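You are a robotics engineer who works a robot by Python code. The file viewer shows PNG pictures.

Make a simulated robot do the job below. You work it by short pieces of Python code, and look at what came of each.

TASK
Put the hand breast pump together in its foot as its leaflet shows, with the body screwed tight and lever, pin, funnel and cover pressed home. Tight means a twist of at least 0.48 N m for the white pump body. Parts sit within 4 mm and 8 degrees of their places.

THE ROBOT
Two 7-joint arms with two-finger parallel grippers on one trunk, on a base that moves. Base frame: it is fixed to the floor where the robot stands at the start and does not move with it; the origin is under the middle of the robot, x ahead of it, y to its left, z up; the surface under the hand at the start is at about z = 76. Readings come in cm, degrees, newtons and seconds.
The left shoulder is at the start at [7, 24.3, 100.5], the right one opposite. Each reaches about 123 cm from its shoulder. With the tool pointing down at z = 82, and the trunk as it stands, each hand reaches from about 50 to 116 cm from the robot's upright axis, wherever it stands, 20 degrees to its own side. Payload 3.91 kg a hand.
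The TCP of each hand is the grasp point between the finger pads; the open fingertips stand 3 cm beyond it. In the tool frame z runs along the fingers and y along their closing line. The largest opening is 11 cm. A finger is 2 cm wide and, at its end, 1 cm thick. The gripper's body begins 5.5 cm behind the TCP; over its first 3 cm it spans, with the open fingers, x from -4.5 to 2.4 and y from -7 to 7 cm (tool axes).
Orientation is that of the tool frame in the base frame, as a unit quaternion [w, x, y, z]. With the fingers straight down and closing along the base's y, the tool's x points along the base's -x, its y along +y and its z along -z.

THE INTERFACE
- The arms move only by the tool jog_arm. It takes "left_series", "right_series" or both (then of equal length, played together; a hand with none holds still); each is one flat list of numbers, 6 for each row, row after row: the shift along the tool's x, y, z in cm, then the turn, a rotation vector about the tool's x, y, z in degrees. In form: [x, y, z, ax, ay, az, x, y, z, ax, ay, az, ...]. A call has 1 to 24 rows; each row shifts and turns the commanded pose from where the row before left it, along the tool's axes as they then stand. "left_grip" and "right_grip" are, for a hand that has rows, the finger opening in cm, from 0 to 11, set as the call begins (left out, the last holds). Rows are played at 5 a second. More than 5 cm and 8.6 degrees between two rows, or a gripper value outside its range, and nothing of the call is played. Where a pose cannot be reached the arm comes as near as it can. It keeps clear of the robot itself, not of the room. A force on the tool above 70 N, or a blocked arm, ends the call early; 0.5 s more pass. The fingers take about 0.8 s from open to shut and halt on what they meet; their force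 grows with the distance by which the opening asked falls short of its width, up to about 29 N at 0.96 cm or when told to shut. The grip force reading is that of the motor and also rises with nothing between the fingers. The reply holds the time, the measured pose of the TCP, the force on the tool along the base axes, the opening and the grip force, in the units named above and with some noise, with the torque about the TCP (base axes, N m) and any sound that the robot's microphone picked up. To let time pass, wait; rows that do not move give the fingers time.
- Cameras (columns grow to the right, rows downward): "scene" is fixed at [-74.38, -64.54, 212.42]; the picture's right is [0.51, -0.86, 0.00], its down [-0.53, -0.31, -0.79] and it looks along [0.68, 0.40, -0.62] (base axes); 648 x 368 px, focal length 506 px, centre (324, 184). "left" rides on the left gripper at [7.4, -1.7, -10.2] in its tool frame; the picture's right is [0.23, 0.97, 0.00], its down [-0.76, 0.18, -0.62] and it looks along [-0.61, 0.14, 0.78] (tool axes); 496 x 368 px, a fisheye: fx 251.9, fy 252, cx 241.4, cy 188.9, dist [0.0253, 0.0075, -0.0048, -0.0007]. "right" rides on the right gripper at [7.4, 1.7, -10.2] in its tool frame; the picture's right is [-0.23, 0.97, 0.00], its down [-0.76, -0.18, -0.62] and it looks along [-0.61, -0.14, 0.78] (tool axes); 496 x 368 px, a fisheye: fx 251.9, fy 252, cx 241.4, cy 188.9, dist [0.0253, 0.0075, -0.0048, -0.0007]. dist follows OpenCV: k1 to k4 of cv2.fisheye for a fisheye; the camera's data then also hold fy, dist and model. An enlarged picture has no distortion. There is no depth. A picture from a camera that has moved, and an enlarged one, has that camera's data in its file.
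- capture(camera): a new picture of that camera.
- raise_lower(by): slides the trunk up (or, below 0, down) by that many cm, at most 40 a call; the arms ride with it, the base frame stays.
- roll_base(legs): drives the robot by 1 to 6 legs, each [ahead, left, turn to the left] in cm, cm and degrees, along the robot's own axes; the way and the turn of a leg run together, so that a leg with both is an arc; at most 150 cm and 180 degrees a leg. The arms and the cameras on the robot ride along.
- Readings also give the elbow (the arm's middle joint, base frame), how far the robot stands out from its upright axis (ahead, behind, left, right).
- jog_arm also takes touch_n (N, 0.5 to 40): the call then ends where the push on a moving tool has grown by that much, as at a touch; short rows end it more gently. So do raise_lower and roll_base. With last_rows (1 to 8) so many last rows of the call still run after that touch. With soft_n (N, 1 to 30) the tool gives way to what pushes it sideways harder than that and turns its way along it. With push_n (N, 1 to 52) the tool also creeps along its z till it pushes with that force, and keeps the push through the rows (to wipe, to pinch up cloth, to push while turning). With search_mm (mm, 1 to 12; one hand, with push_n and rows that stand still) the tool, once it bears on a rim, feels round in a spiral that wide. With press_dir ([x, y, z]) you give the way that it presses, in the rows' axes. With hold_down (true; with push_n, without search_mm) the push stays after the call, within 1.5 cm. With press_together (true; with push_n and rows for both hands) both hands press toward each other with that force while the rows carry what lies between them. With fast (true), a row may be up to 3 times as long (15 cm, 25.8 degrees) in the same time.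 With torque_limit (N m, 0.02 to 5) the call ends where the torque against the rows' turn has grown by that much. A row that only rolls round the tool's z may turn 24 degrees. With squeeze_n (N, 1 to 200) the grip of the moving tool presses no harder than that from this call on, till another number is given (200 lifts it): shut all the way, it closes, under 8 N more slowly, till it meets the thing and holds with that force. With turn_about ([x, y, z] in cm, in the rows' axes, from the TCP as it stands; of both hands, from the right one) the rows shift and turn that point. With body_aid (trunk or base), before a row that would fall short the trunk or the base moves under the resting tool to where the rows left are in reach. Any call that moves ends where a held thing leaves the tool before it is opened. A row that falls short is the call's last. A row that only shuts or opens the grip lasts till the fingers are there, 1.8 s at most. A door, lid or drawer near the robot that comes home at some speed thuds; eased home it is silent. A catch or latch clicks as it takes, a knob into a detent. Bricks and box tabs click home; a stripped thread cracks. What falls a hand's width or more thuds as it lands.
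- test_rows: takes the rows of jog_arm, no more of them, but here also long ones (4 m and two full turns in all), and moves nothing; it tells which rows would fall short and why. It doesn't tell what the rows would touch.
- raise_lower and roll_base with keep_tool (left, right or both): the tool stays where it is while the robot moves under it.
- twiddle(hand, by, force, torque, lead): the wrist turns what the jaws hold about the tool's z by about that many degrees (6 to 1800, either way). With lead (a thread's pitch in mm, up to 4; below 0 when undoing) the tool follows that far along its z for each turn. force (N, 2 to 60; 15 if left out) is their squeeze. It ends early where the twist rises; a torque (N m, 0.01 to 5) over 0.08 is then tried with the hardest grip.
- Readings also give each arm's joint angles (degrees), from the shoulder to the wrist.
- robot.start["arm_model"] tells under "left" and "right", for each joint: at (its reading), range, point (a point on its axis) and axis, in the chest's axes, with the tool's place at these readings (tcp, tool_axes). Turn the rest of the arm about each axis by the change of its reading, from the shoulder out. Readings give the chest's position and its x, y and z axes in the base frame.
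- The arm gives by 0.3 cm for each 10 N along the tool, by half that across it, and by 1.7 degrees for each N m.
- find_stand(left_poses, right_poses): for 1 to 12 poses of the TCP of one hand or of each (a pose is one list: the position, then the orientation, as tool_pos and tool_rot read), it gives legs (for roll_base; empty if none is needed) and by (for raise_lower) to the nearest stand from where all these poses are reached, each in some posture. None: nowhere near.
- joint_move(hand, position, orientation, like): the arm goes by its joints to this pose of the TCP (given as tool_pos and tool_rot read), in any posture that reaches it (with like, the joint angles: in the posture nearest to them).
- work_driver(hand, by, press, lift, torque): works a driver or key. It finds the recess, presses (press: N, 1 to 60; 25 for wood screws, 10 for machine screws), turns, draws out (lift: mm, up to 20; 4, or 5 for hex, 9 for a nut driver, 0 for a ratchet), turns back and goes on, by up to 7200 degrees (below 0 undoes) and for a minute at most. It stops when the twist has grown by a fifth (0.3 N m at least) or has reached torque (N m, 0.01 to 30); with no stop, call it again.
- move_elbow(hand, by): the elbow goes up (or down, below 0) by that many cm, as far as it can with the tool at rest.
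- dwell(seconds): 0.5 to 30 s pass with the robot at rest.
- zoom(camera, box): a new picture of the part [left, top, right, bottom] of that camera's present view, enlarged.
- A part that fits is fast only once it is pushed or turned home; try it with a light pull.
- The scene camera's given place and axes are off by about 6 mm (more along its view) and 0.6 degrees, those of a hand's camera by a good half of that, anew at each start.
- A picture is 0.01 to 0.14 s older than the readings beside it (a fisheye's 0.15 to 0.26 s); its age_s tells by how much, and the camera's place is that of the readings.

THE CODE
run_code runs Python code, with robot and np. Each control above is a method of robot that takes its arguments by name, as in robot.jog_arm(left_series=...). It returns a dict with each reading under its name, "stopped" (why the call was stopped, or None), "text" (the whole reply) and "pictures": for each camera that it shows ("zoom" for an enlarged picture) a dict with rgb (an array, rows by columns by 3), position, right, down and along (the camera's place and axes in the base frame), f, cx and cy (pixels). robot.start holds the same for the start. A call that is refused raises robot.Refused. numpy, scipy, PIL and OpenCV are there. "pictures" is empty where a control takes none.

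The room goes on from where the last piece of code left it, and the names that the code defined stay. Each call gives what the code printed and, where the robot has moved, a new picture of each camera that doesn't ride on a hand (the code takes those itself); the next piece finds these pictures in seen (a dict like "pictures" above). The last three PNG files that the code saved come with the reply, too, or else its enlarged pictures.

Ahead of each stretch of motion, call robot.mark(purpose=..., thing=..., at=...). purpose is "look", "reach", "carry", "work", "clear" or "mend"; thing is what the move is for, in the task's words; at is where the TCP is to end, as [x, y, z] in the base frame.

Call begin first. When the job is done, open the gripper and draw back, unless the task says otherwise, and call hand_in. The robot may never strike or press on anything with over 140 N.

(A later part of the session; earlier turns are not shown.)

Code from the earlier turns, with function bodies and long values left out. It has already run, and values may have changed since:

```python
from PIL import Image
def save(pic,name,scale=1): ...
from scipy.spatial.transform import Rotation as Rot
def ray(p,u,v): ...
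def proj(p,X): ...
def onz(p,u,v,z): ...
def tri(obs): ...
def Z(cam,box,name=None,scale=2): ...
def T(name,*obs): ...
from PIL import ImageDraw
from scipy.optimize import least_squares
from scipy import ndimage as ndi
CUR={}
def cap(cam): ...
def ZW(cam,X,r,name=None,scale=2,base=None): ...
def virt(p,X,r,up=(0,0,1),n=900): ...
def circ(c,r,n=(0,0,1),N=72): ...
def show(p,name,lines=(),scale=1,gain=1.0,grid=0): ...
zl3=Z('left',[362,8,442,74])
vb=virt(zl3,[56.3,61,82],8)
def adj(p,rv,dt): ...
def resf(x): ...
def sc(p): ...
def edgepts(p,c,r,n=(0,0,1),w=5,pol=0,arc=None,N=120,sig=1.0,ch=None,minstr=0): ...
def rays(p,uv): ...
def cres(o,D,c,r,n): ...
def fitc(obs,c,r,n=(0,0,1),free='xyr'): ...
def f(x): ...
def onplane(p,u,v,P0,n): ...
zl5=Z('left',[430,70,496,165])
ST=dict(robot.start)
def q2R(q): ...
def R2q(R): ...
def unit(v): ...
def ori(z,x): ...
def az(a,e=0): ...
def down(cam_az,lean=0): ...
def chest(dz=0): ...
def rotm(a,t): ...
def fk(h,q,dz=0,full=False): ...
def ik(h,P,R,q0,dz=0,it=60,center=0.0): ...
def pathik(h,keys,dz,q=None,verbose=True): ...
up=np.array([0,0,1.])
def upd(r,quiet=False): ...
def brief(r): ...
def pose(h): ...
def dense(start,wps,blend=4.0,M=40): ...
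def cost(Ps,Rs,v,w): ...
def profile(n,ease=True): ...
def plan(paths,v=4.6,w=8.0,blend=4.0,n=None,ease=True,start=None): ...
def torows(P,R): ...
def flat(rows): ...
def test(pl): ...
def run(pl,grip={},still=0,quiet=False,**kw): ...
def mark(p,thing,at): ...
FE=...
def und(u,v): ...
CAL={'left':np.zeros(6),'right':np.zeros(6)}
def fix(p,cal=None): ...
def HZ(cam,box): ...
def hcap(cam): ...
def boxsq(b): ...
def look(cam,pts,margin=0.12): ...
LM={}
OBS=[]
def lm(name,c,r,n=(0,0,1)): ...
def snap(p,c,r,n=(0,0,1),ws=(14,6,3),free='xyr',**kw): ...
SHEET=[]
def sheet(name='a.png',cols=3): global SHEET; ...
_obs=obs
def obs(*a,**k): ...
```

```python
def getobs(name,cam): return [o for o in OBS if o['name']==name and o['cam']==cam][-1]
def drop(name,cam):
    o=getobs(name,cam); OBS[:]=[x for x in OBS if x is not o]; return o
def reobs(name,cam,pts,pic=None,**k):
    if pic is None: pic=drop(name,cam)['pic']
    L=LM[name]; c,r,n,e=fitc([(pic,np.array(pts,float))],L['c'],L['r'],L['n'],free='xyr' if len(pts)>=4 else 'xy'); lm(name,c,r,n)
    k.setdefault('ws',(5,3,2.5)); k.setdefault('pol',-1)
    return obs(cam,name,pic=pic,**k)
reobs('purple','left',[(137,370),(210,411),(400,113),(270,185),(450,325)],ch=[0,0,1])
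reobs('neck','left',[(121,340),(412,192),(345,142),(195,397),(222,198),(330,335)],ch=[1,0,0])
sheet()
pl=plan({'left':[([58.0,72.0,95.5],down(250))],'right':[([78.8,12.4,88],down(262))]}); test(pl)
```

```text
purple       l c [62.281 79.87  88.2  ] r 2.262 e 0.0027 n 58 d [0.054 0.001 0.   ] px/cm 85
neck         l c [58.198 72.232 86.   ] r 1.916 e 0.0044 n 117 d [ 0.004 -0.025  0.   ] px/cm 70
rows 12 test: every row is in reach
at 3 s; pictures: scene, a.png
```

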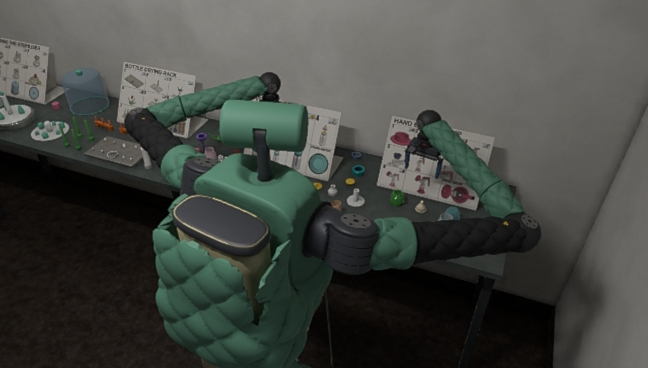

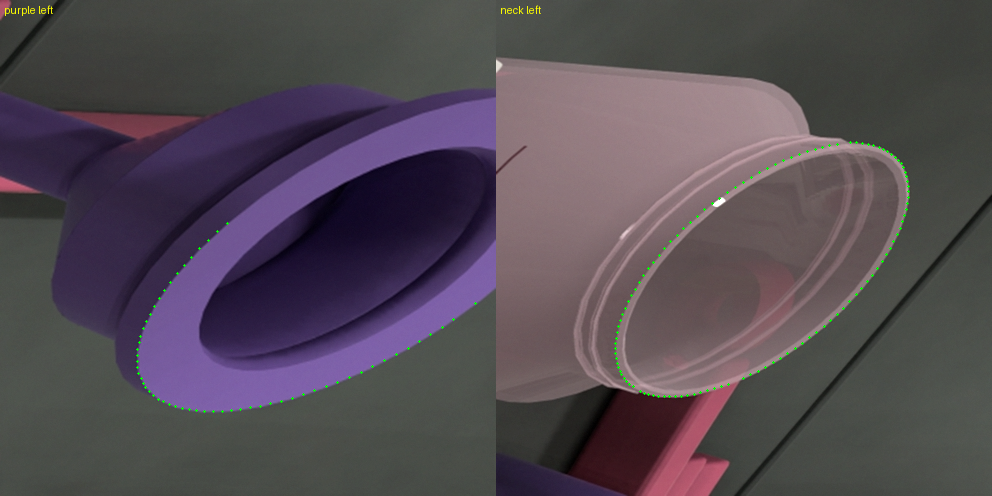

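```python
mark('reach','pink bottle (left hand) and yellow valve (right hand)',[58.1,72.1,95.5])
pl=plan({'left':[([58.1,72.1,95.5],down(250))],'right':[([78.8,12.4,88],down(262))]})
r=run(pl,grip={'left':8.0,'right':6.5})
hcap('left'); hcap('right'); save(CUR['left'],'a.png',2); save(CUR['right'],'b.png',2)
z=Z('scene',[372,110,505,210]); show(z,'c.png',scale=2,gain=1.3)
```

```text
t 6.9 stopped: None
  left [58.05, 72.05, 95.74] z [ 0.006  0.002 -1.   ] x [-0.345 -0.938 -0.004] open 8.01 gf 0.0 F [1.1, -1.0, 0.4] T [-0.02, 0.01, 0.0] q [57.1, 93.6, -64.0, 105.4, 89.5, -82.1, 82.3] elb [8.11, 78.59, 122.12]
  right [78.62, 12.39, 88.13] z [-0.002 -0.004 -1.   ] x [-0.142 -0.99   0.004] open 6.44 gf 0.1 F [0.4, 0.8, -0.6] T [0.01, -0.01, 0.02] q [73.0, 14.4, -80.6, 87.4, 72.9, -93.8, -10.8] elb [58.14, -34.03, 105.33]
  text: left joints allow a turn about the tool's z of: [250.0, -90.0] | right joints allow a turn about the tool's z of: [190.0, -160.0]
at 7 s; pictures: scene, a.png, b.png, c.png
```

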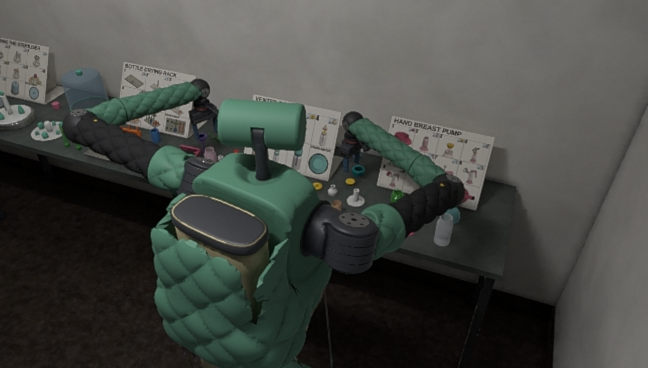

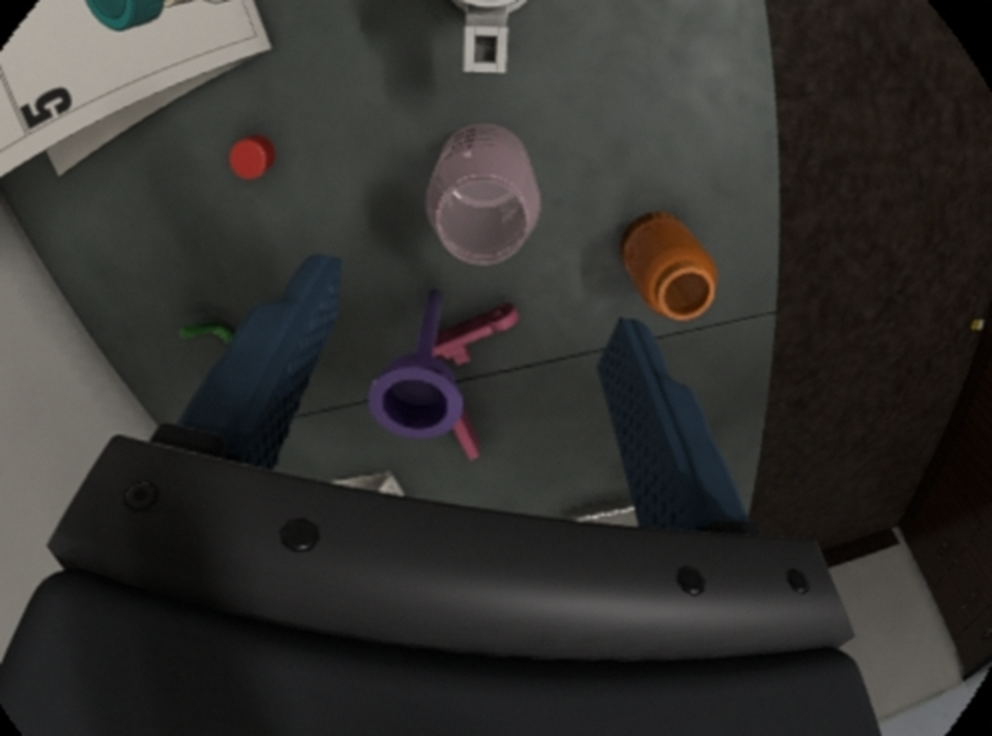

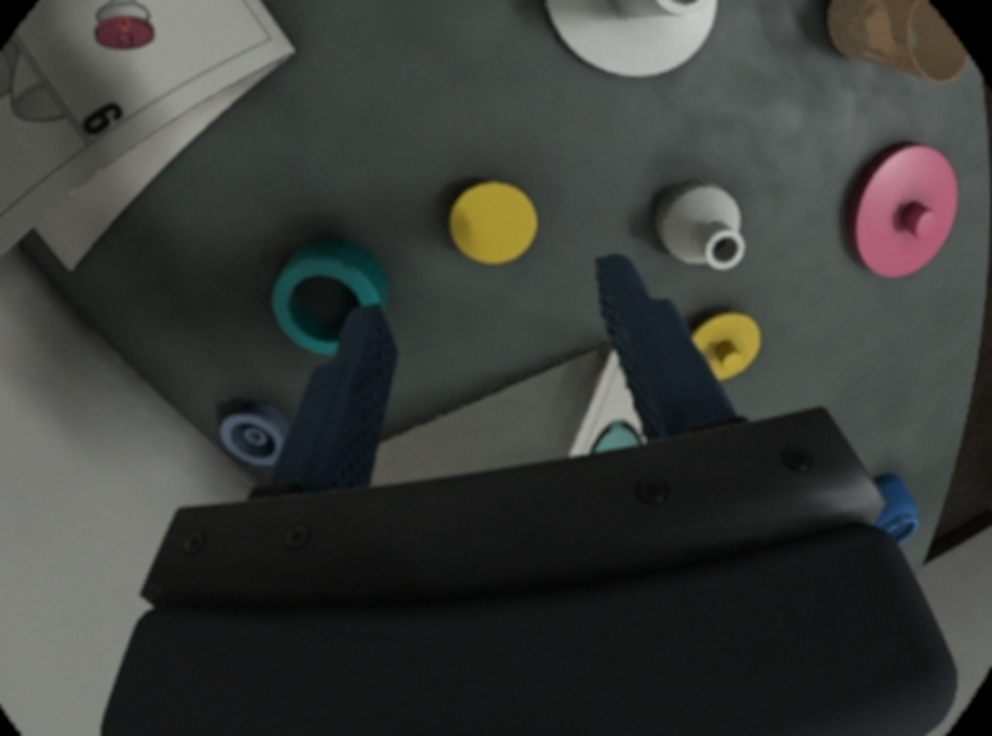

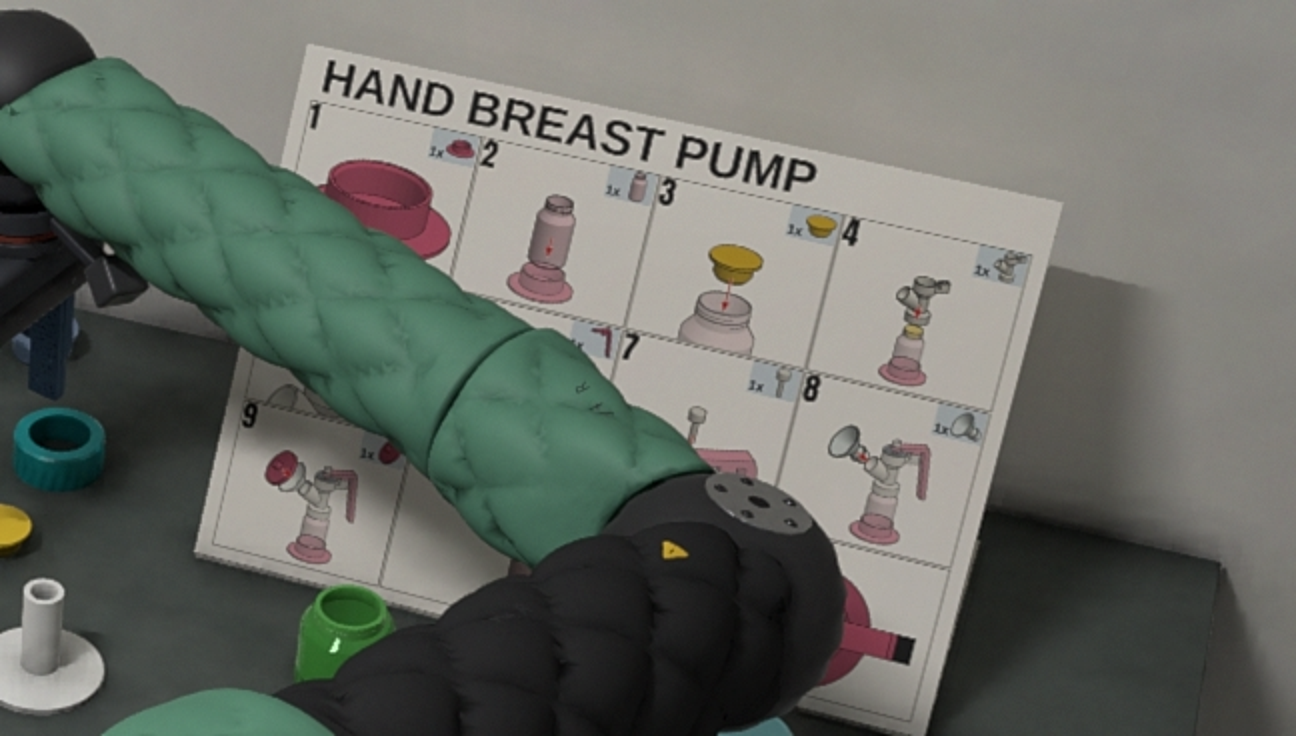

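```python
z=Z('scene',[430,128,500,190]); show(z,'b.png',scale=2,gain=1.3)
for o in OBS: LM[o['name']].update(c=o['c'],r=o['r'])
W=(40,20,6,3)
obs('right','valve',pol=-1,ch=[1,1,-1],ws=W); obs('right','wsmall',pol=-1,ws=W,margin=0.9); obs('right','dia',pol=-1,ws=W,ch=[0,0,1])
obs('right','cover',pol=-1,ws=W,ch=[1,0,0]); obs('right','wtube',pol=-1,ws=W,margin=0.9); obs('right','ydisc',pol=-1,ch=[1,1,-1],ws=W,arc=[(-120,80)])
obs('left','cup',pol=-1,ws=W); obs('left','neck',pol=-1,ws=W,ch=[1,0,0]); obs('left','purple',pol=-1,ws=W,ch=[0,0,1])
sheet()
```

```text
valve        r c [78.562 12.591 77.8  ] r 1.857 e 0.0122 n 70 d [-0.185  0.269  0.   ] px/cm 79
wsmall       r c [69.431 15.7   79.9  ] r 0.912 e 0.0101 n 67 d [-0.16  0.09  0.  ] px/cm 98
dia          r c [96.779 19.909 77.95 ] r 2.207 e 0.0051 n 99 d [-0.515  0.269  0.   ] px/cm 56
cover        r c [56.24  18.966 77.   ] r 3.896 e 0.0066 n 120 d [-0.36   0.589  0.   ] px/cm 39
wtube        r c [69.449  5.417 82.1  ] r 1.082 e 0.0027 n 78 d [-0.513  0.361  0.   ] px/cm 71
ydisc        r c [69.032 24.014 76.8  ] r 2.222 e 0.0139 n 31 d [-0.325  0.827  0.   ] px/cm 62
cup          l c [56.693 61.12  85.1  ] r 2.216 e 0.0019 n 100 d [ 0.039 -0.215  0.   ] px/cm 41
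neck         l c [58.252 71.988 86.   ] r 1.918 e 0.0025 n 96 d [ 0.054 -0.244  0.   ] px/cm 81
purple       l c [62.389 79.66  88.2  ] r 2.231 e 0.0032 n 116 d [ 0.108 -0.21   0.   ] px/cm 63
at 7 s; pictures: b.png, a.png
```

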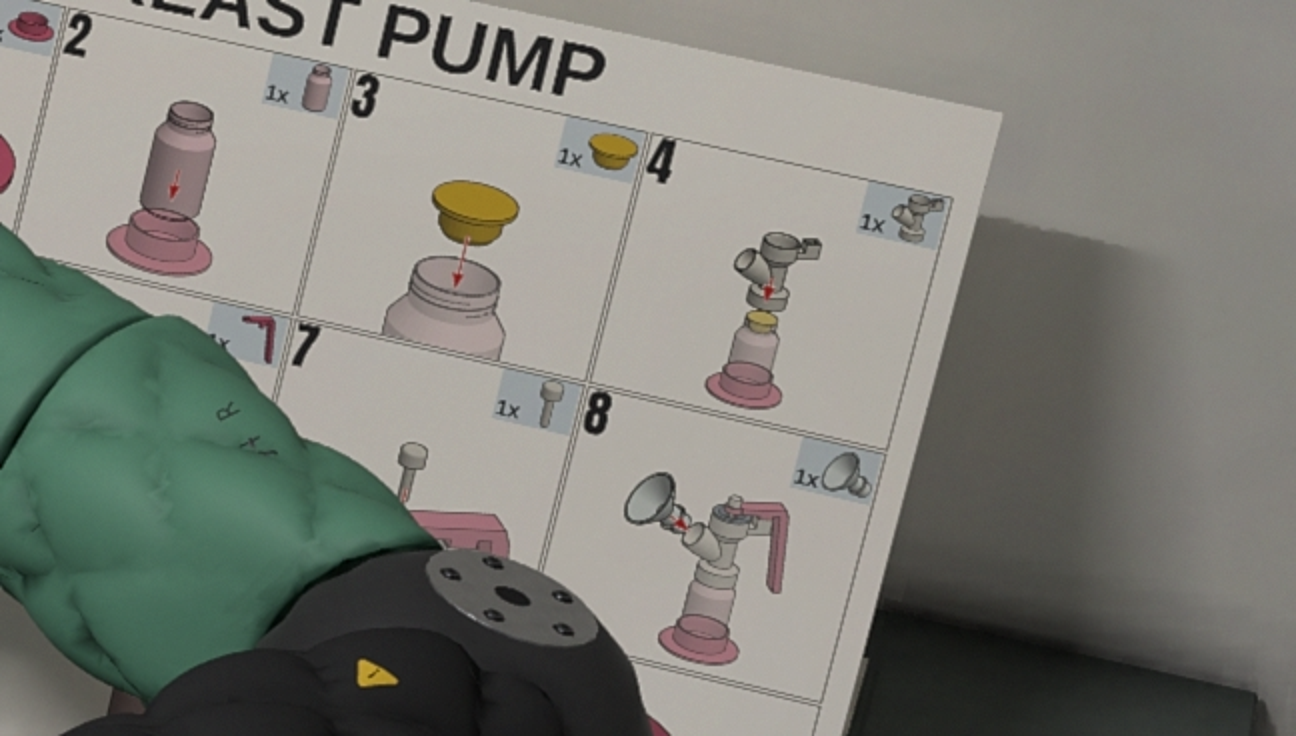

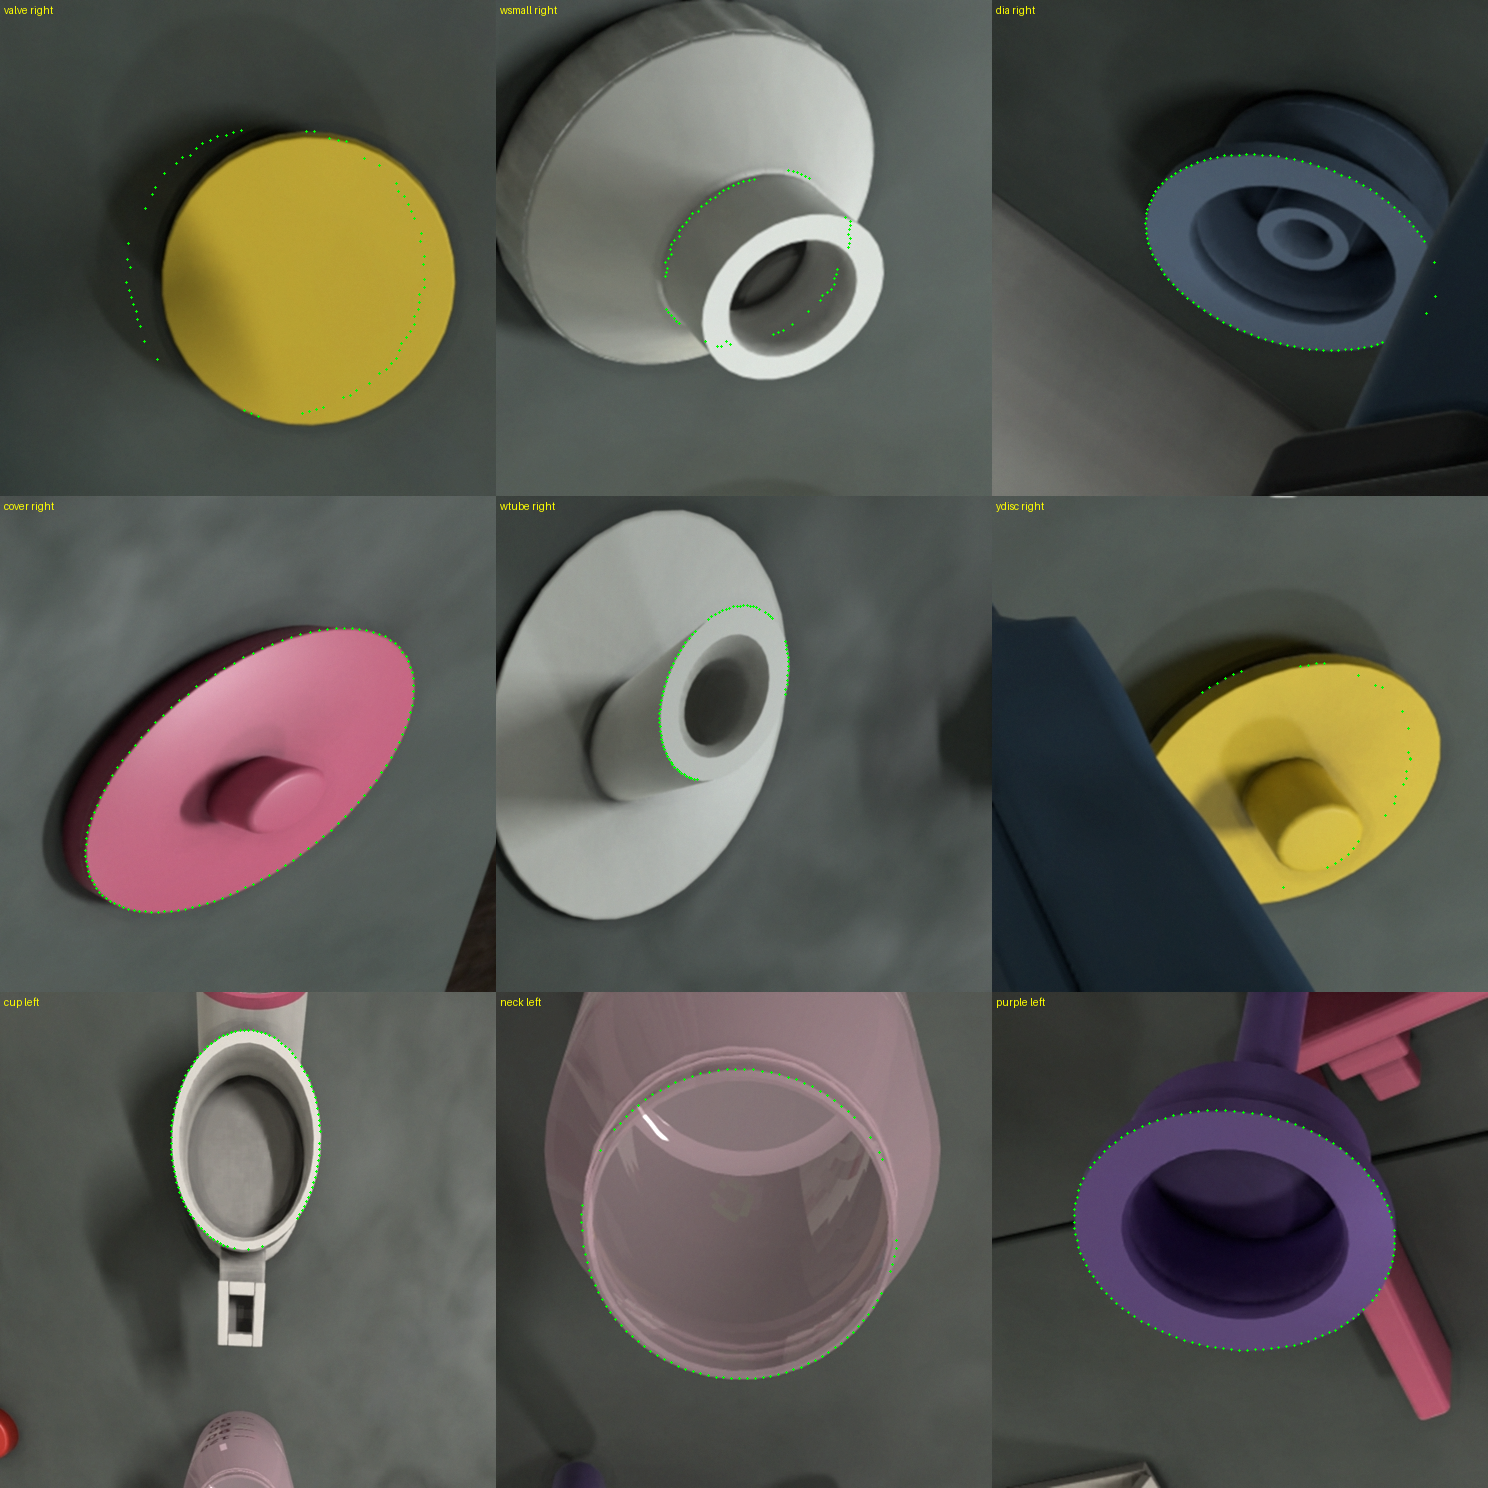

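```python
def coarse(p,c,r,n,pol=-1,ch=None,arc=None,rng=70):
    img=p['rgb'].astype(float); img=img.mean(2) if ch is None else img@np.array(ch,float)
    gy=ndi.gaussian_filter(img,2,order=(1,0)); gx=ndi.gaussian_filter(img,2,order=(0,1))
    uv=proj(p,circ(c,r,n,90)); cc=proj(p,c)[0]
    t=np.gradient(uv,axis=0); nr=np.stack([t[:,1],-t[:,0]],1); nr/=np.linalg.norm(nr,axis=1)[:,None]; nr*=np.sign(np.sum(nr*(uv-cc),1))[:,None]
    if arc is not None:
        a=np.degrees(np.arctan2(*(uv-cc).T[::-1])); ok=np.array([any(((x-a0)%360)<=((a1-a0)%360) for a0,a1 in arc) for x in a]); uv,nr=uv[ok],nr[ok]
    d=np.arange(-rng,rng+1,2); best=(-1e9,)
    H,W=img.shape
    for s in (0.97,0.985,1,1.015,1.03):
        q=cc+(uv-cc)*s
        U=np.round(q[:,0][:,None,None]+d[None,:,None]+0*d[None,None,:]).astype(int); V=np.round(q[:,1][:,None,None]+0*d[None,:,None]+d[None,None,:]).astype(int)
        ins=(U>=0)&(U<W)&(V>=0)&(V<H); U=np.clip(U,0,W-1); V=np.clip(V,0,H-1)
        g=(gx[V,U]*nr[:,0][:,None,None]+gy[V,U]*nr[:,1][:,None,None]); g=(np.abs(g) if pol==0 else g*pol)*ins
        sc_=np.sqrt(np.clip(g,0,None)).sum(0); i,j=np.unravel_index(np.argmax(sc_),sc_.shape)
        if sc_[i,j]>best[0]: best=(sc_[i,j],q+[d[i],d[j]])
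    c,r,n,e=fitc([(p,best[1])],c,r,n,free='xyr' if abs(n[2])>0.9 else 'xyz')
    return c,r
def obs(cam,name,pic=None,pol=-1,arc=None,ch=None,add=True,margin=0.35,rng=60,w=4,free='xyr',keep=False):
    L=LM[name]
    try:
        p=pic or look(cam,circ(L['c'],L['r'],L['n']),margin)
        c,r=coarse(p,L['c'],L['r'],L['n'],pol,ch,arc,rng) if rng else (L['c'],L['r'])
        uv,c,r,n,e=snap(p,c,r,L['n'],ws=(w+1,w-1,2.5),free=free,pol=pol,arc=arc,ch=ch)
    except Exception as ex: print(name,cam,'failed',str(ex)[:60]); return
    print(f'{name:12s} {cam[0]} c',c,'r %.3f'%r,'e %.4f'%e,'n',len(uv),'d',c-L['c'],*([n] if 'n' in free else []))
    im=Image.fromarray(np.clip(p['rgb']*1.4,0,255).astype(np.uint8)); d=ImageDraw.Draw(im)
    for u,v in uv: d.ellipse([u-1,v-1,u+1,v+1],fill='lime')
    d.text((4,4),name+' '+cam,fill='yellow'); SHEET.append(im)
    o=dict(name=name,cam=cam,pic=p,uv=uv,c=c,r=r,n=n,t=p['t'])
    if add: OBS.append(o)
    if keep: L.update(c=c,r=r,n=n)
    return o
obs('right','valve',pic=drop('valve','right')['pic'],ch=[1,1,-1],rng=80); obs('right','wsmall',pic=drop('wsmall','right')['pic'],rng=80)
obs('right','ydisc',pic=drop('ydisc','right')['pic'],ch=[1,1,-1],arc=[(-150,90)],rng=80)
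sheet()
RP={}   # radius priors name->(r,sigma)
ZP={}
def ba(verbose=True,st=0.03,sr=0.0015,so=0.004):
    names=sorted({o['name'] for o in OBS}); views=sorted({(o['cam'],o['t']) for o in OBS})
    data=[]
    for o in OBS:
        raw=o['pic']['raw']; M=np.array([raw['right'],raw['down'],raw['along']]).T; U,_,Vt=np.linalg.svd(M); M=U@Vt
        uv=o['uv'][np.unique(np.linspace(0,len(o['uv'])-1,16).astype(int))]
        d=np.c_[(uv[:,0]-raw['cx'])/raw['f'],(uv[:,1]-raw['cy'])/raw['f'],np.ones(len(uv))]; d/=np.linalg.norm(d,axis=1)[:,None]
        data.append((names.index(o['name']),views.index((o['cam'],o['t'])),0 if o['cam']=='left' else 1,np.array(raw['position']),M,d,LM[o['name']]['n']))
    nl,nv=len(names),len(views)
    x0=np.r_[CAL['left'],CAL['right'],np.concatenate([np.r_[LM[n]['c'],LM[n]['r']] for n in names]),np.zeros(6*nv)]
    def f(x,parts=False):
        cal=x[:12].reshape(2,6); L=x[12:12+4*nl].reshape(nl,4); V=x[12+4*nl:].reshape(nv,6); out=[]
        RV=Rot.from_rotvec(V[:,3:]).as_matrix(); RC=Rot.from_rotvec(cal[:,3:]).as_matrix()
        for li,vi,ci,o,M,d,n in data:
            M2=M@RV[vi]@RC[ci]; out.append(cres(o+M@(cal[ci,:3]+V[vi,:3]),d@M2.T,L[li,:3],L[li,3],n)/(so*3))
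        if parts: return out
        out+=[cal[:,:3].ravel()/0.25,cal[:,3:].ravel()/0.005,V[:,:3].ravel()/st,V[:,3:].ravel()/sr,(L.ravel()-x0[12:12+4*nl])/2.0]
        out.append(np.array([(L[names.index(k),3]-v[0])/v[1] for k,v in RP.items() if k in names]))
        out.append(np.array([(L[names.index(k),2]-v[0])/v[1] for k,v in ZP.items() if k in names]))
        for a,b,w_ in SAME:
            if a in names and b in names: out.append((L[names.index(a)]-L[names.index(b)])*np.array(w_))
        return np.concatenate(out)
    s=least_squares(f,x0,loss='soft_l1',f_scale=2.0)
    x=s.x; sd=np.sqrt(np.diag(np.linalg.inv(s.jac.T@s.jac)))
    CAL['left'],CAL['right']=x[:6].copy(),x[6:12].copy()
    L=x[12:12+4*nl].reshape(nl,4)
    for i,n in enumerate(names): LM[n].update(c=L[i,:3].copy(),r=L[i,3])
    global VC; VC={v:x[12+4*nl+6*i:18+4*nl+6*i] for i,v in enumerate(views)}
    for c in CUR:
        if 'raw' in CUR[c]: CUR[c]=fix(CUR[c])
    if verbose:
        for i,c in enumerate(('left','right')): print(c,'cal',x[6*i:6*i+3],np.degrees(x[6*i+3:6*i+6]),'sd',sd[6*i:6*i+3],np.degrees(sd[6*i+3:6*i+6]))
        for i,n in enumerate(names):
            if verbose is True or n in verbose: print(f'  {n:10s}',L[i],'sd',sd[12+4*i:16+4*i],'views',sum(o['name']==n for o in OBS))
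        bad=[(o['name'],o['cam'],o['t'],round(float(np.sqrt(np.mean(r**2))*so*3),3)) for o,r in zip(OBS,f(x,True)) if np.sqrt(np.mean(r**2))*so*3>0.015]
        print('  poor:',bad)
        V=x[12+4*nl:].reshape(nv,6); print('  view corr rms',np.sqrt((V[:,:3]**2).mean()),np.degrees(np.sqrt((V[:,3:]**2).mean())))
SAME=[]
ba()
```

```text
valve        r c [78.234 12.854 77.8  ] r 1.850 e 0.0031 n 117 d [-0.513  0.532  0.   ]
wsmall       r c [69.109 16.258 79.9  ] r 0.897 e 0.0023 n 118 d [-0.482  0.648  0.   ]
ydisc        r c [68.648 24.2   76.8  ] r 2.256 e 0.0033 n 74 d [-0.71   1.013  0.   ]
left cal [ 0.269 -0.224  0.14 ] [ 0.134 -0.047 -0.24 ] sd [0.13  0.139 0.161] [0.093 0.109 0.134]
right cal [-0.471 -0.006 -0.331] [ 0.234 -0.069  0.16 ] sd [0.06  0.133 0.162] [0.102 0.109 0.118]
  cover      [56.492 18.617 77.097  3.914] sd [0.072 0.05  0.21  0.011] views 2
  cup        [56.49  61.079 85.32   2.162] sd [0.12  0.069 0.247 0.015] views 2
  dia        [97.221 19.442 78.005  2.208] sd [0.131 0.143 0.226 0.009] views 2
  flange     [ 64.946 -18.452  76.367   4.573] sd [0.153 0.082 1.977 0.266] views 1
  frim       [64.922 38.169 76.472  3.57 ] sd [0.275 0.26  1.958 0.201] views 1
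  neck       [57.979 71.68  86.231  1.868] sd [0.151 0.13  0.246 0.014] views 2
  purple     [61.994 79.218 88.307  2.18 ] sd [0.193 0.18  0.241 0.017] views 2
  ring       [ 64.946 -18.462  78.587   3.038] sd [0.161 0.084 1.984 0.189] views 1
  valve      [78.616 12.5   77.687  1.875] sd [0.064 0.082 0.211 0.006] views 3
  wsmall     [69.416 15.908 79.954  0.903] sd [0.054 0.069 0.207 0.004] views 2
  wtube      [69.674  4.99  82.059  1.101] sd [0.049 0.063 0.205 0.004] views 2
  ydisc      [69.074 23.591 77.144  2.228] sd [0.062 0.08  0.211 0.007] views 2
  poor: []
  view corr rms 0.011774504553819084 0.03220377571984897
at 7 s; pictures: a.png
```

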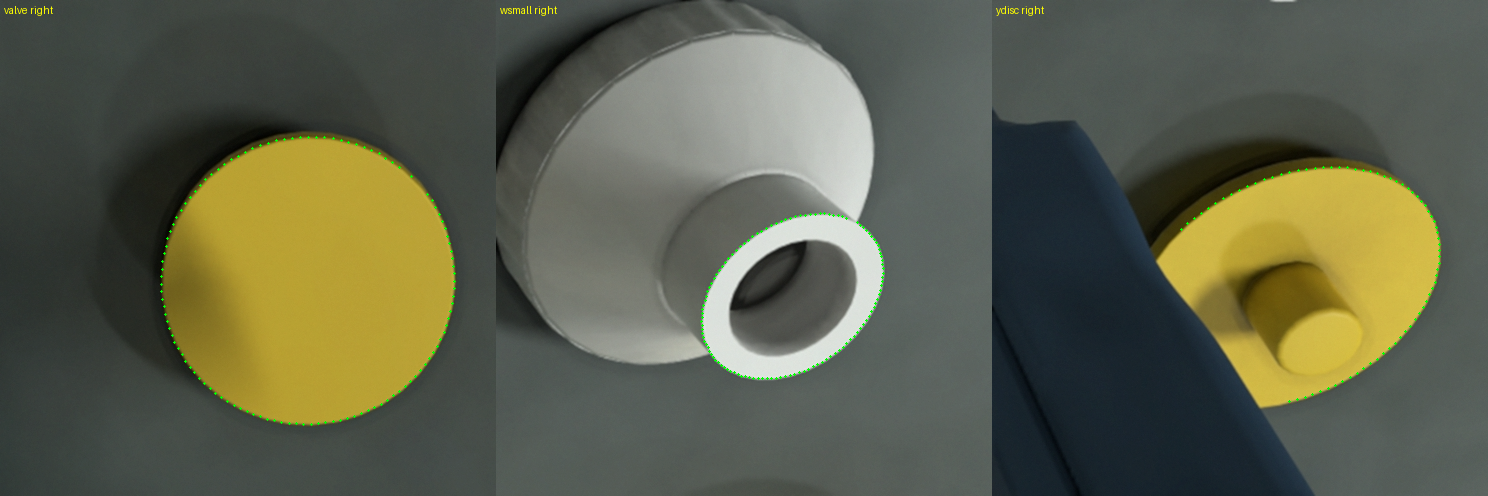

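```python
def tool2w(h,pts,ps=None):
    P,R=ps or pose(h); return P+np.atleast_2d(pts)@R.T
def fingerlines(h,ps=None,w=None):
    w=(w or ST[h+'_opening'])/2; out=[]
    for s in (-1,1):
        out.append(tool2w(h,[[1,s*w,-2],[1,s*w,3],[-1,s*w,3],[-1,s*w,-2]],ps)); out.append(tool2w(h,[[1,s*w,3],[1,s*(w+1),3],[1,s*(w+1),0]],ps))
    return out
for h in ('left','right'):
    for s in (-1,1):
        w=ST[h+'_opening']/2
        p=look(h,tool2w(h,[[x,s*(w+y),z] for x in (-1,1) for y in (0,1.2) for z in (0.5,3.2)]),0.2)
        show(p,'t.png',fingerlines(h),gain=2.2); SHEET.append(Image.open('t.png').copy())
sheet('a.png',2)
lLev=look('left',[[57,81,76],[66,84,76],[61,97,76],[57,81,78]],0.1); show(lLev,'b.png',scale=2,gain=1.6,grid=100)
lSq=look('left',circ([57.1,64.9,85.3],1.5),0.1); show(lSq,'c.png',scale=2,gain=1.3,grid=100)
```

```text
at 7 s; pictures: a.png, b.png, c.png
```

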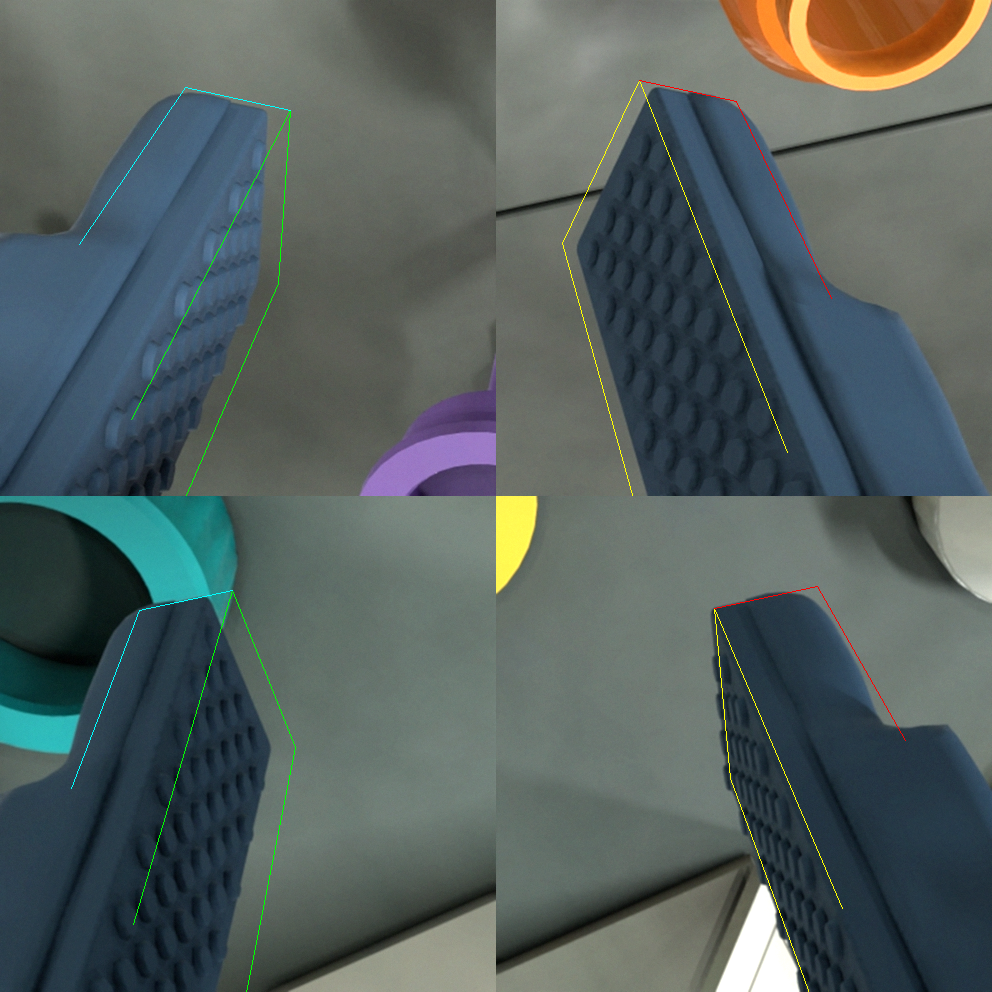

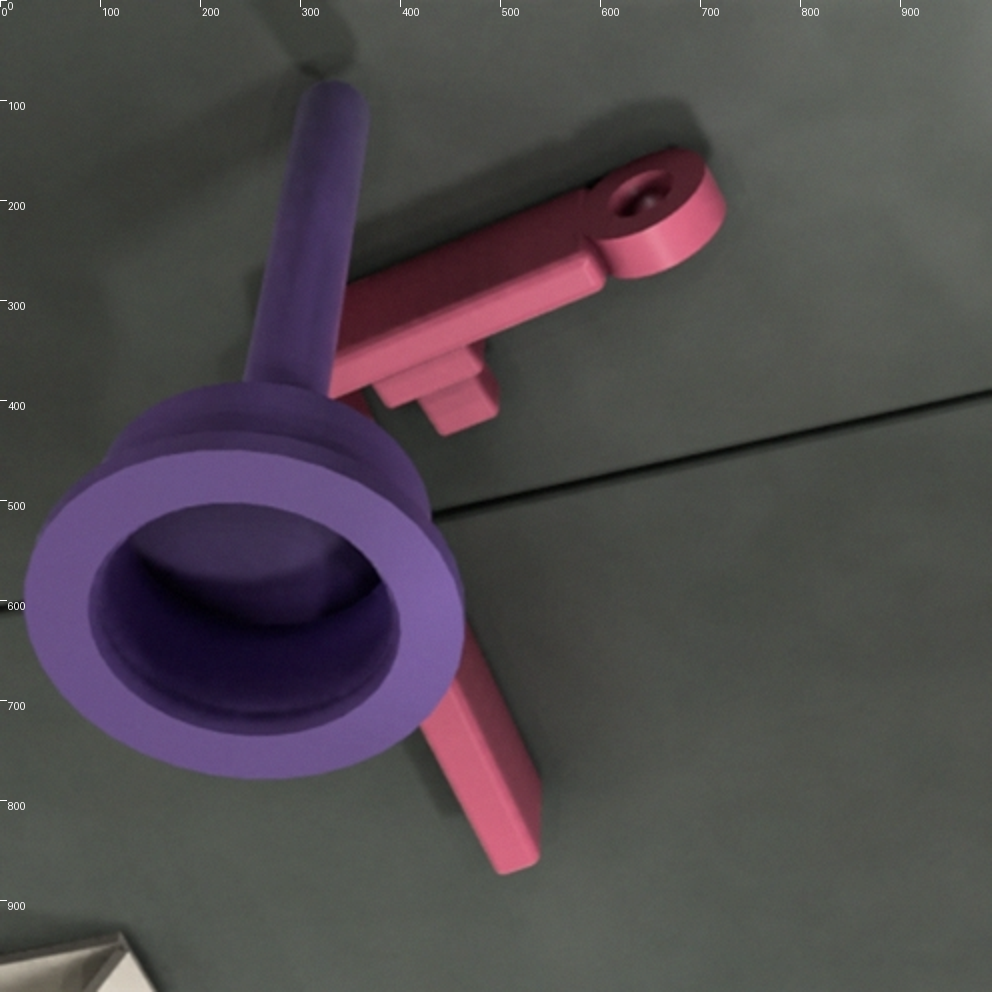

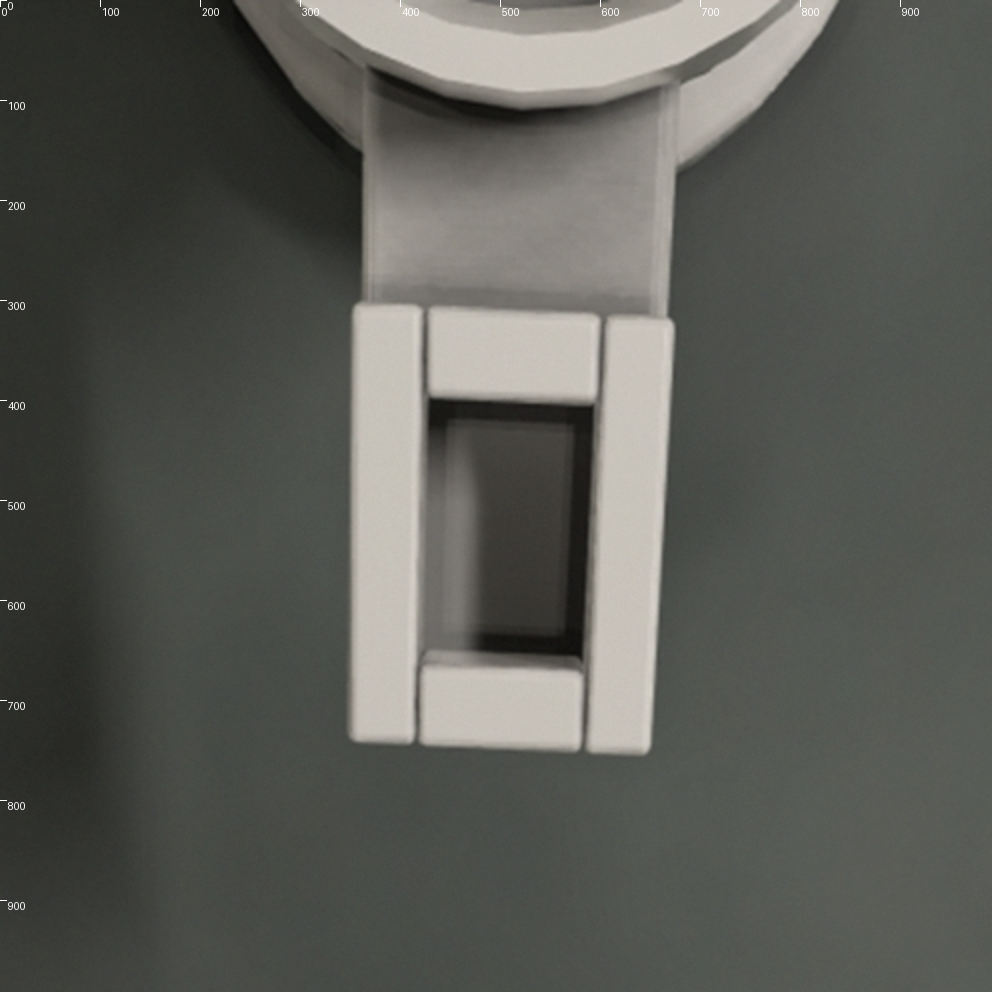

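```python
FING=[]
px={('left',-1):[(1,267,111)],('left',1):[(1,157,89),(-1,81,245)],('right',-1):[(1,208,100),(-1,271,251)],('right',1):[(1,216,112)]}
for h in ('left','right'):
    for s in (-1,1):
        w=ST[h+'_opening']/2
        p=look(h,tool2w(h,[[x,s*(w+y),z] for x in (-1,1) for y in (0,1.2) for z in (0.5,3.2)]),0.2); raw=p['raw']
        for sx,u,v in px[(h,s)]:
            d=unit([(u-raw['cx'])/raw['f'],(v-raw['cy'])/raw['f'],1]); FING.append((0 if h=='left' else 1,sx,s,{'left':4.0,'right':3.25}[h],d))
MOUNT={}
for h in ('left','right'):
    raw=CUR[h]['raw']; P,R=raw['hand']; M=np.array([raw['right'],raw['down'],raw['along']]).T; U,_,Vt=np.linalg.svd(M); M=U@Vt
    MOUNT[h]=(R.T@(raw['position']-P),R.T@M); print(h,MOUNT[h])
def ba(verbose=True,st=0.02,sr=0.001,so=0.004):
    names=sorted({o['name'] for o in OBS}); views=sorted({(o['cam'],o['t']) for o in OBS})
    data=[]
    for o in OBS:
        raw=o['pic']['raw']; M=np.array([raw['right'],raw['down'],raw['along']]).T; U,_,Vt=np.linalg.svd(M); M=U@Vt
        uv=o['uv'][np.unique(np.linspace(0,len(o['uv'])-1,16).astype(int))]
        d=np.c_[(uv[:,0]-raw['cx'])/raw['f'],(uv[:,1]-raw['cy'])/raw['f'],np.ones(len(uv))]; d/=np.linalg.norm(d,axis=1)[:,None]
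        data.append((names.index(o['name']),views.index((o['cam'],o['t'])),0 if o['cam']=='left' else 1,np.array(raw['position']),M,d,LM[o['name']]['n']))
    nl,nv=len(names),len(views)
    x0=np.r_[CAL['left'],CAL['right'],np.concatenate([np.r_[LM[n]['c'],LM[n]['r']] for n in names]),np.zeros(6*nv),0.95,0.17,3.0]
    def f(x,parts=False):
        cal=x[:12].reshape(2,6); L=x[12:12+4*nl].reshape(nl,4); V=x[12+4*nl:-3].reshape(nv,6); out=[]
        RV=Rot.from_rotvec(V[:,3:]).as_matrix(); RC=Rot.from_rotvec(cal[:,3:]).as_matrix()
        for li,vi,ci,o,M,d,n in data:
            M2=M@RV[vi]@RC[ci]; out.append(cres(o+M@(cal[ci,:3]+V[vi,:3]),d@M2.T,L[li,:3],L[li,3],n)/(so*3))
        if parts: return out
        a,g,zt=x[-3:]
        for ci,sx,s,w,d in FING:
            o,M=MOUNT[('left','right')[ci]]; X=np.array([sx*a,s*(w+g),zt]); out.append(np.cross(X-(o+M@cal[ci,:3]),M@RC[ci]@d)/0.04)
        out.append((x[-3:]-[0.97,0.15,2.98])/[0.05,0.1,0.06])
        out+=[cal[:,:3].ravel()/0.25,cal[:,3:].ravel()/0.005,V[:,:3].ravel()/st,V[:,3:].ravel()/sr,(L.ravel()-x0[12:12+4*nl])/2.0]
        out.append(np.array([(L[names.index(k),3]-v[0])/v[1] for k,v in RP.items() if k in names]))
        out.append(np.array([(L[names.index(k),2]-v[0])/v[1] for k,v in ZP.items() if k in names]))
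        for a,b,w_ in SAME:
            if a in names and b in names: out.append((L[names.index(a)]-L[names.index(b)])*np.array(w_))
        return np.concatenate(out)
    s=least_squares(f,x0,loss='soft_l1',f_scale=2.0,x_scale='jac')
    x=s.x; sd=np.sqrt(np.diag(np.linalg.inv(s.jac.T@s.jac)))
    CAL['left'],CAL['right']=x[:6].copy(),x[6:12].copy()
    L=x[12:12+4*nl].reshape(nl,4)
    for i,n in enumerate(names): LM[n].update(c=L[i,:3].copy(),r=L[i,3])
    global VC; VC={v:x[12+4*nl+6*i:18+4*nl+6*i] for i,v in enumerate(views)}
    for c in CUR:
        if 'raw' in CUR[c]: CUR[c]=fix(CUR[c])
    if verbose:
        for i,c in enumerate(('left','right')): print(c,'cal',x[6*i:6*i+3],np.degrees(x[6*i+3:6*i+6]),'sd',sd[6*i:6*i+3],np.degrees(sd[6*i+3:6*i+6]))
        for i,n in enumerate(names):
            if verbose is True or n in verbose: print(f'  {n:10s}',L[i],'sd',sd[12+4*i:16+4*i],'views',sum(o['name']==n for o in OBS))
        bad=[(o['name'],o['cam'],o['t'],round(float(np.sqrt(np.mean(r**2))*so*3),3)) for o,r in zip(OBS,f(x,True)) if np.sqrt(np.mean(r**2))*so*3>0.015]
        print('  poor:',bad,'finger',x[-3:])
        V=x[12+4*nl:-3].reshape(nv,6); print('  view corr rms',np.sqrt((V[:,:3]**2).mean()),np.degrees(np.sqrt((V[:,3:]**2).mean())))
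ba()
def raw_(p,cam): p=dict(p); p['cam']=cam; p['t']=0; return fix(p)
zl5f=raw_(zl5,'left'); lLev=fix(lLev); lSq=fix(lSq)
T('lever arm end top/outer',(lLev,586,250),(zl5f,452,468))
T('peg tip A',(lLev,499,414),(zl5f,463,564))
T('peg tip B',(lLev,443,436),(zl5f,442,598))
T('purple tip',(lLev,335,100),(zl5f,238,573))
zl3f=raw_(zl3,'left')
def v2(p,q,u,v): 
    X=q['position']+ray(q,u,v); return proj(p,X)[0]*2
for (u,v),(a,b) in zip([(532,119),(612,139),(581,211),(494,190)],[(651,754),(349,741),(354,303),(674,319)]):
    uu,vv=v2(zl3,vb,u,v); T('sq corner',(zl3f,uu,vv),(lSq,a,b))
```

```text
left (array([  7.464,  -1.874, -10.089]), array([[ 0.229, -0.761, -0.607],
       [ 0.973,  0.18 ,  0.141],
       [ 0.002, -0.623,  0.782]]))
right (array([  7.462,   1.783, -10.126]), array([[-0.226, -0.759, -0.61 ],
       [ 0.974, -0.177, -0.141],
       [-0.001, -0.626,  0.78 ]]))
left cal [ 0.293 -0.219  0.11 ] [ 0.177 -0.073 -0.243] sd [0.032 0.047 0.084] [0.079 0.072 0.059]
right cal [-0.395  0.015 -0.352] [ 0.241 -0.002  0.145] sd [0.027 0.049 0.083] [0.088 0.052 0.059]
  cover      [56.451 18.647 77.183  3.909] sd [0.037 0.029 0.092 0.005] views 2
  cup        [56.468 61.053 85.379  2.159] sd [0.031 0.042 0.117 0.006] views 2
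  dia        [97.062 19.453 78.123  2.2  ] sd [0.08  0.061 0.115 0.006] views 2
  flange     [ 64.94  -18.366  76.491   4.56 ] sd [0.14  0.057 1.976 0.264] views 1
  frim       [64.846 38.197 76.779  3.541] sd [0.258 0.24  1.96  0.201] views 1
  neck       [57.958 71.642 86.278  1.865] sd [0.037 0.063 0.119 0.006] views 2
  purple     [61.971 79.176 88.342  2.177] sd [0.045 0.091 0.123 0.008] views 2
  ring       [ 64.94  -18.377  78.682   3.031] sd [0.149 0.06  1.983 0.189] views 1
  valve      [78.539 12.541 77.778  1.871] sd [0.038 0.034 0.094 0.003] views 3
  wsmall     [69.359 15.939 80.034  0.901] sd [0.033 0.031 0.09  0.003] views 2
  wtube      [69.628  5.041 82.136  1.098] sd [0.031 0.034 0.094 0.003] views 2
  ydisc      [69.015 23.615 77.234  2.225] sd [0.032 0.03  0.092 0.004] views 2
  poor: [] finger [0.969 0.153 2.982]
  view corr rms 0.012312068569435121 0.014770898460980932
lever arm end top/outer [58.751 81.24  78.81 ] [0.063 0.063]
peg tip A [60.398 84.113 78.484] [0.005 0.005]
peg tip B [61.219 84.329 78.584] [0.036 0.036]
purple tip [61.874 78.81  78.451] [0.013 0.013]
sq corner [56.436 65.84  85.371] [0.015 0.015]
sq corner [57.935 65.584 85.493] [0.03 0.03]
sq corner [57.683 63.867 85.514] [0.004 0.004]
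sq corner [56.148 64.107 85.388] [0.011 0.011]
at 7 s; pictures: 088_zoom.png, 089_zoom.png, 090_zoom.png
```

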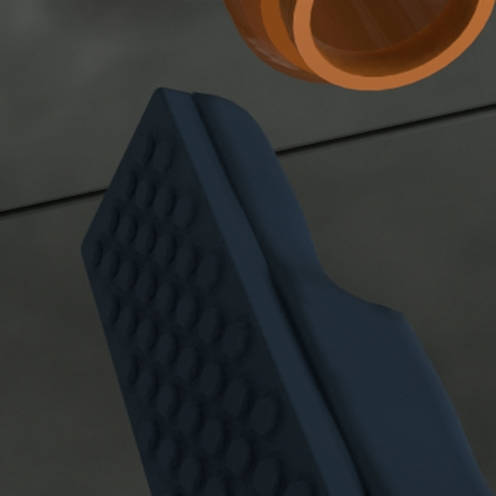

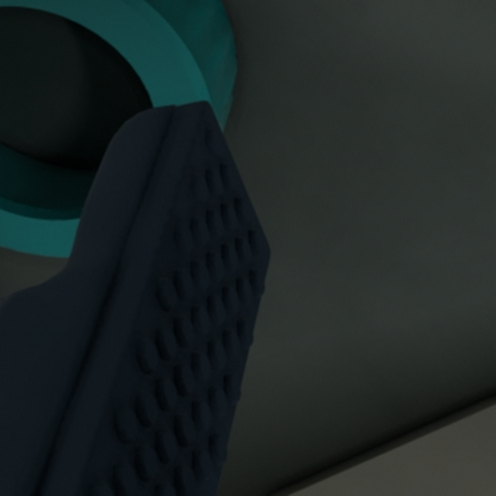

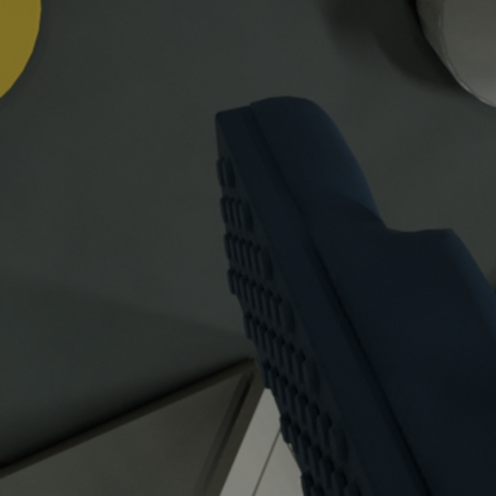

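```python
r=robot.test_rows(left_series=[0]*6); print(r.keys())
# seam: line in lLev (440,517)-(990,392); in zl5 (135,990)-(975,2)
for z in (75.5,76,76.5,77,77.5):
    a=onz(lLev,440/2,517/2,z); b=onz(lLev,990/2,392/2,z); c=onz(zl5f,540/2,512/2,z); d=onz(zl5f,975/2,2/2,z)
    n=unit(np.cross(b-a,up)); print(z,'seam gap',(c-a)@n,(d-a)@n)
o=getobs('cover','right'); p=fix(o['pic']); c=LM['cover']['c']
show(p,'t.png',[circ([c[0],c[1],z],LM['cover']['r']) for z in (76,76.3)],scale=2,gain=1.8); Image.open('t.png').save('a.png')
p=look('right',circ(LM['dia']['c'],3.5),0.0); c=LM['dia']['c']
show(p,'b.png',[circ([c[0],c[1],z],1.8) for z in (76,76.3)],scale=2,gain=2.2)
c=LM['neck']['c']; p=look('left',np.r_[circ([c[0],c[1],76],2.6),circ(c,2.6)],0.1)
show(p,'c.png',[circ([c[0],c[1],76.2],2.3),circ([c[0],c[1],76.6],2.55),circ([c[0],c[1],83.8],2.55)],scale=2,gain=1.6)
```

```text
dict_keys(['stopped', 'text', 'every row is in reach', 'pictures'])
75.5 seam gap 0.7848861788471885 0.8797417068909151
76 seam gap 0.5261647402131171 0.6196987065698074
76.5 seam gap 0.26744330157907353 0.359655706248727
77 seam gap 0.008721862944988857 0.09961270592763126
77.5 seam gap -0.24999957568908307 -0.16043029439346473
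at 7 s; pictures: scene, a.png, b.png, c.png
```

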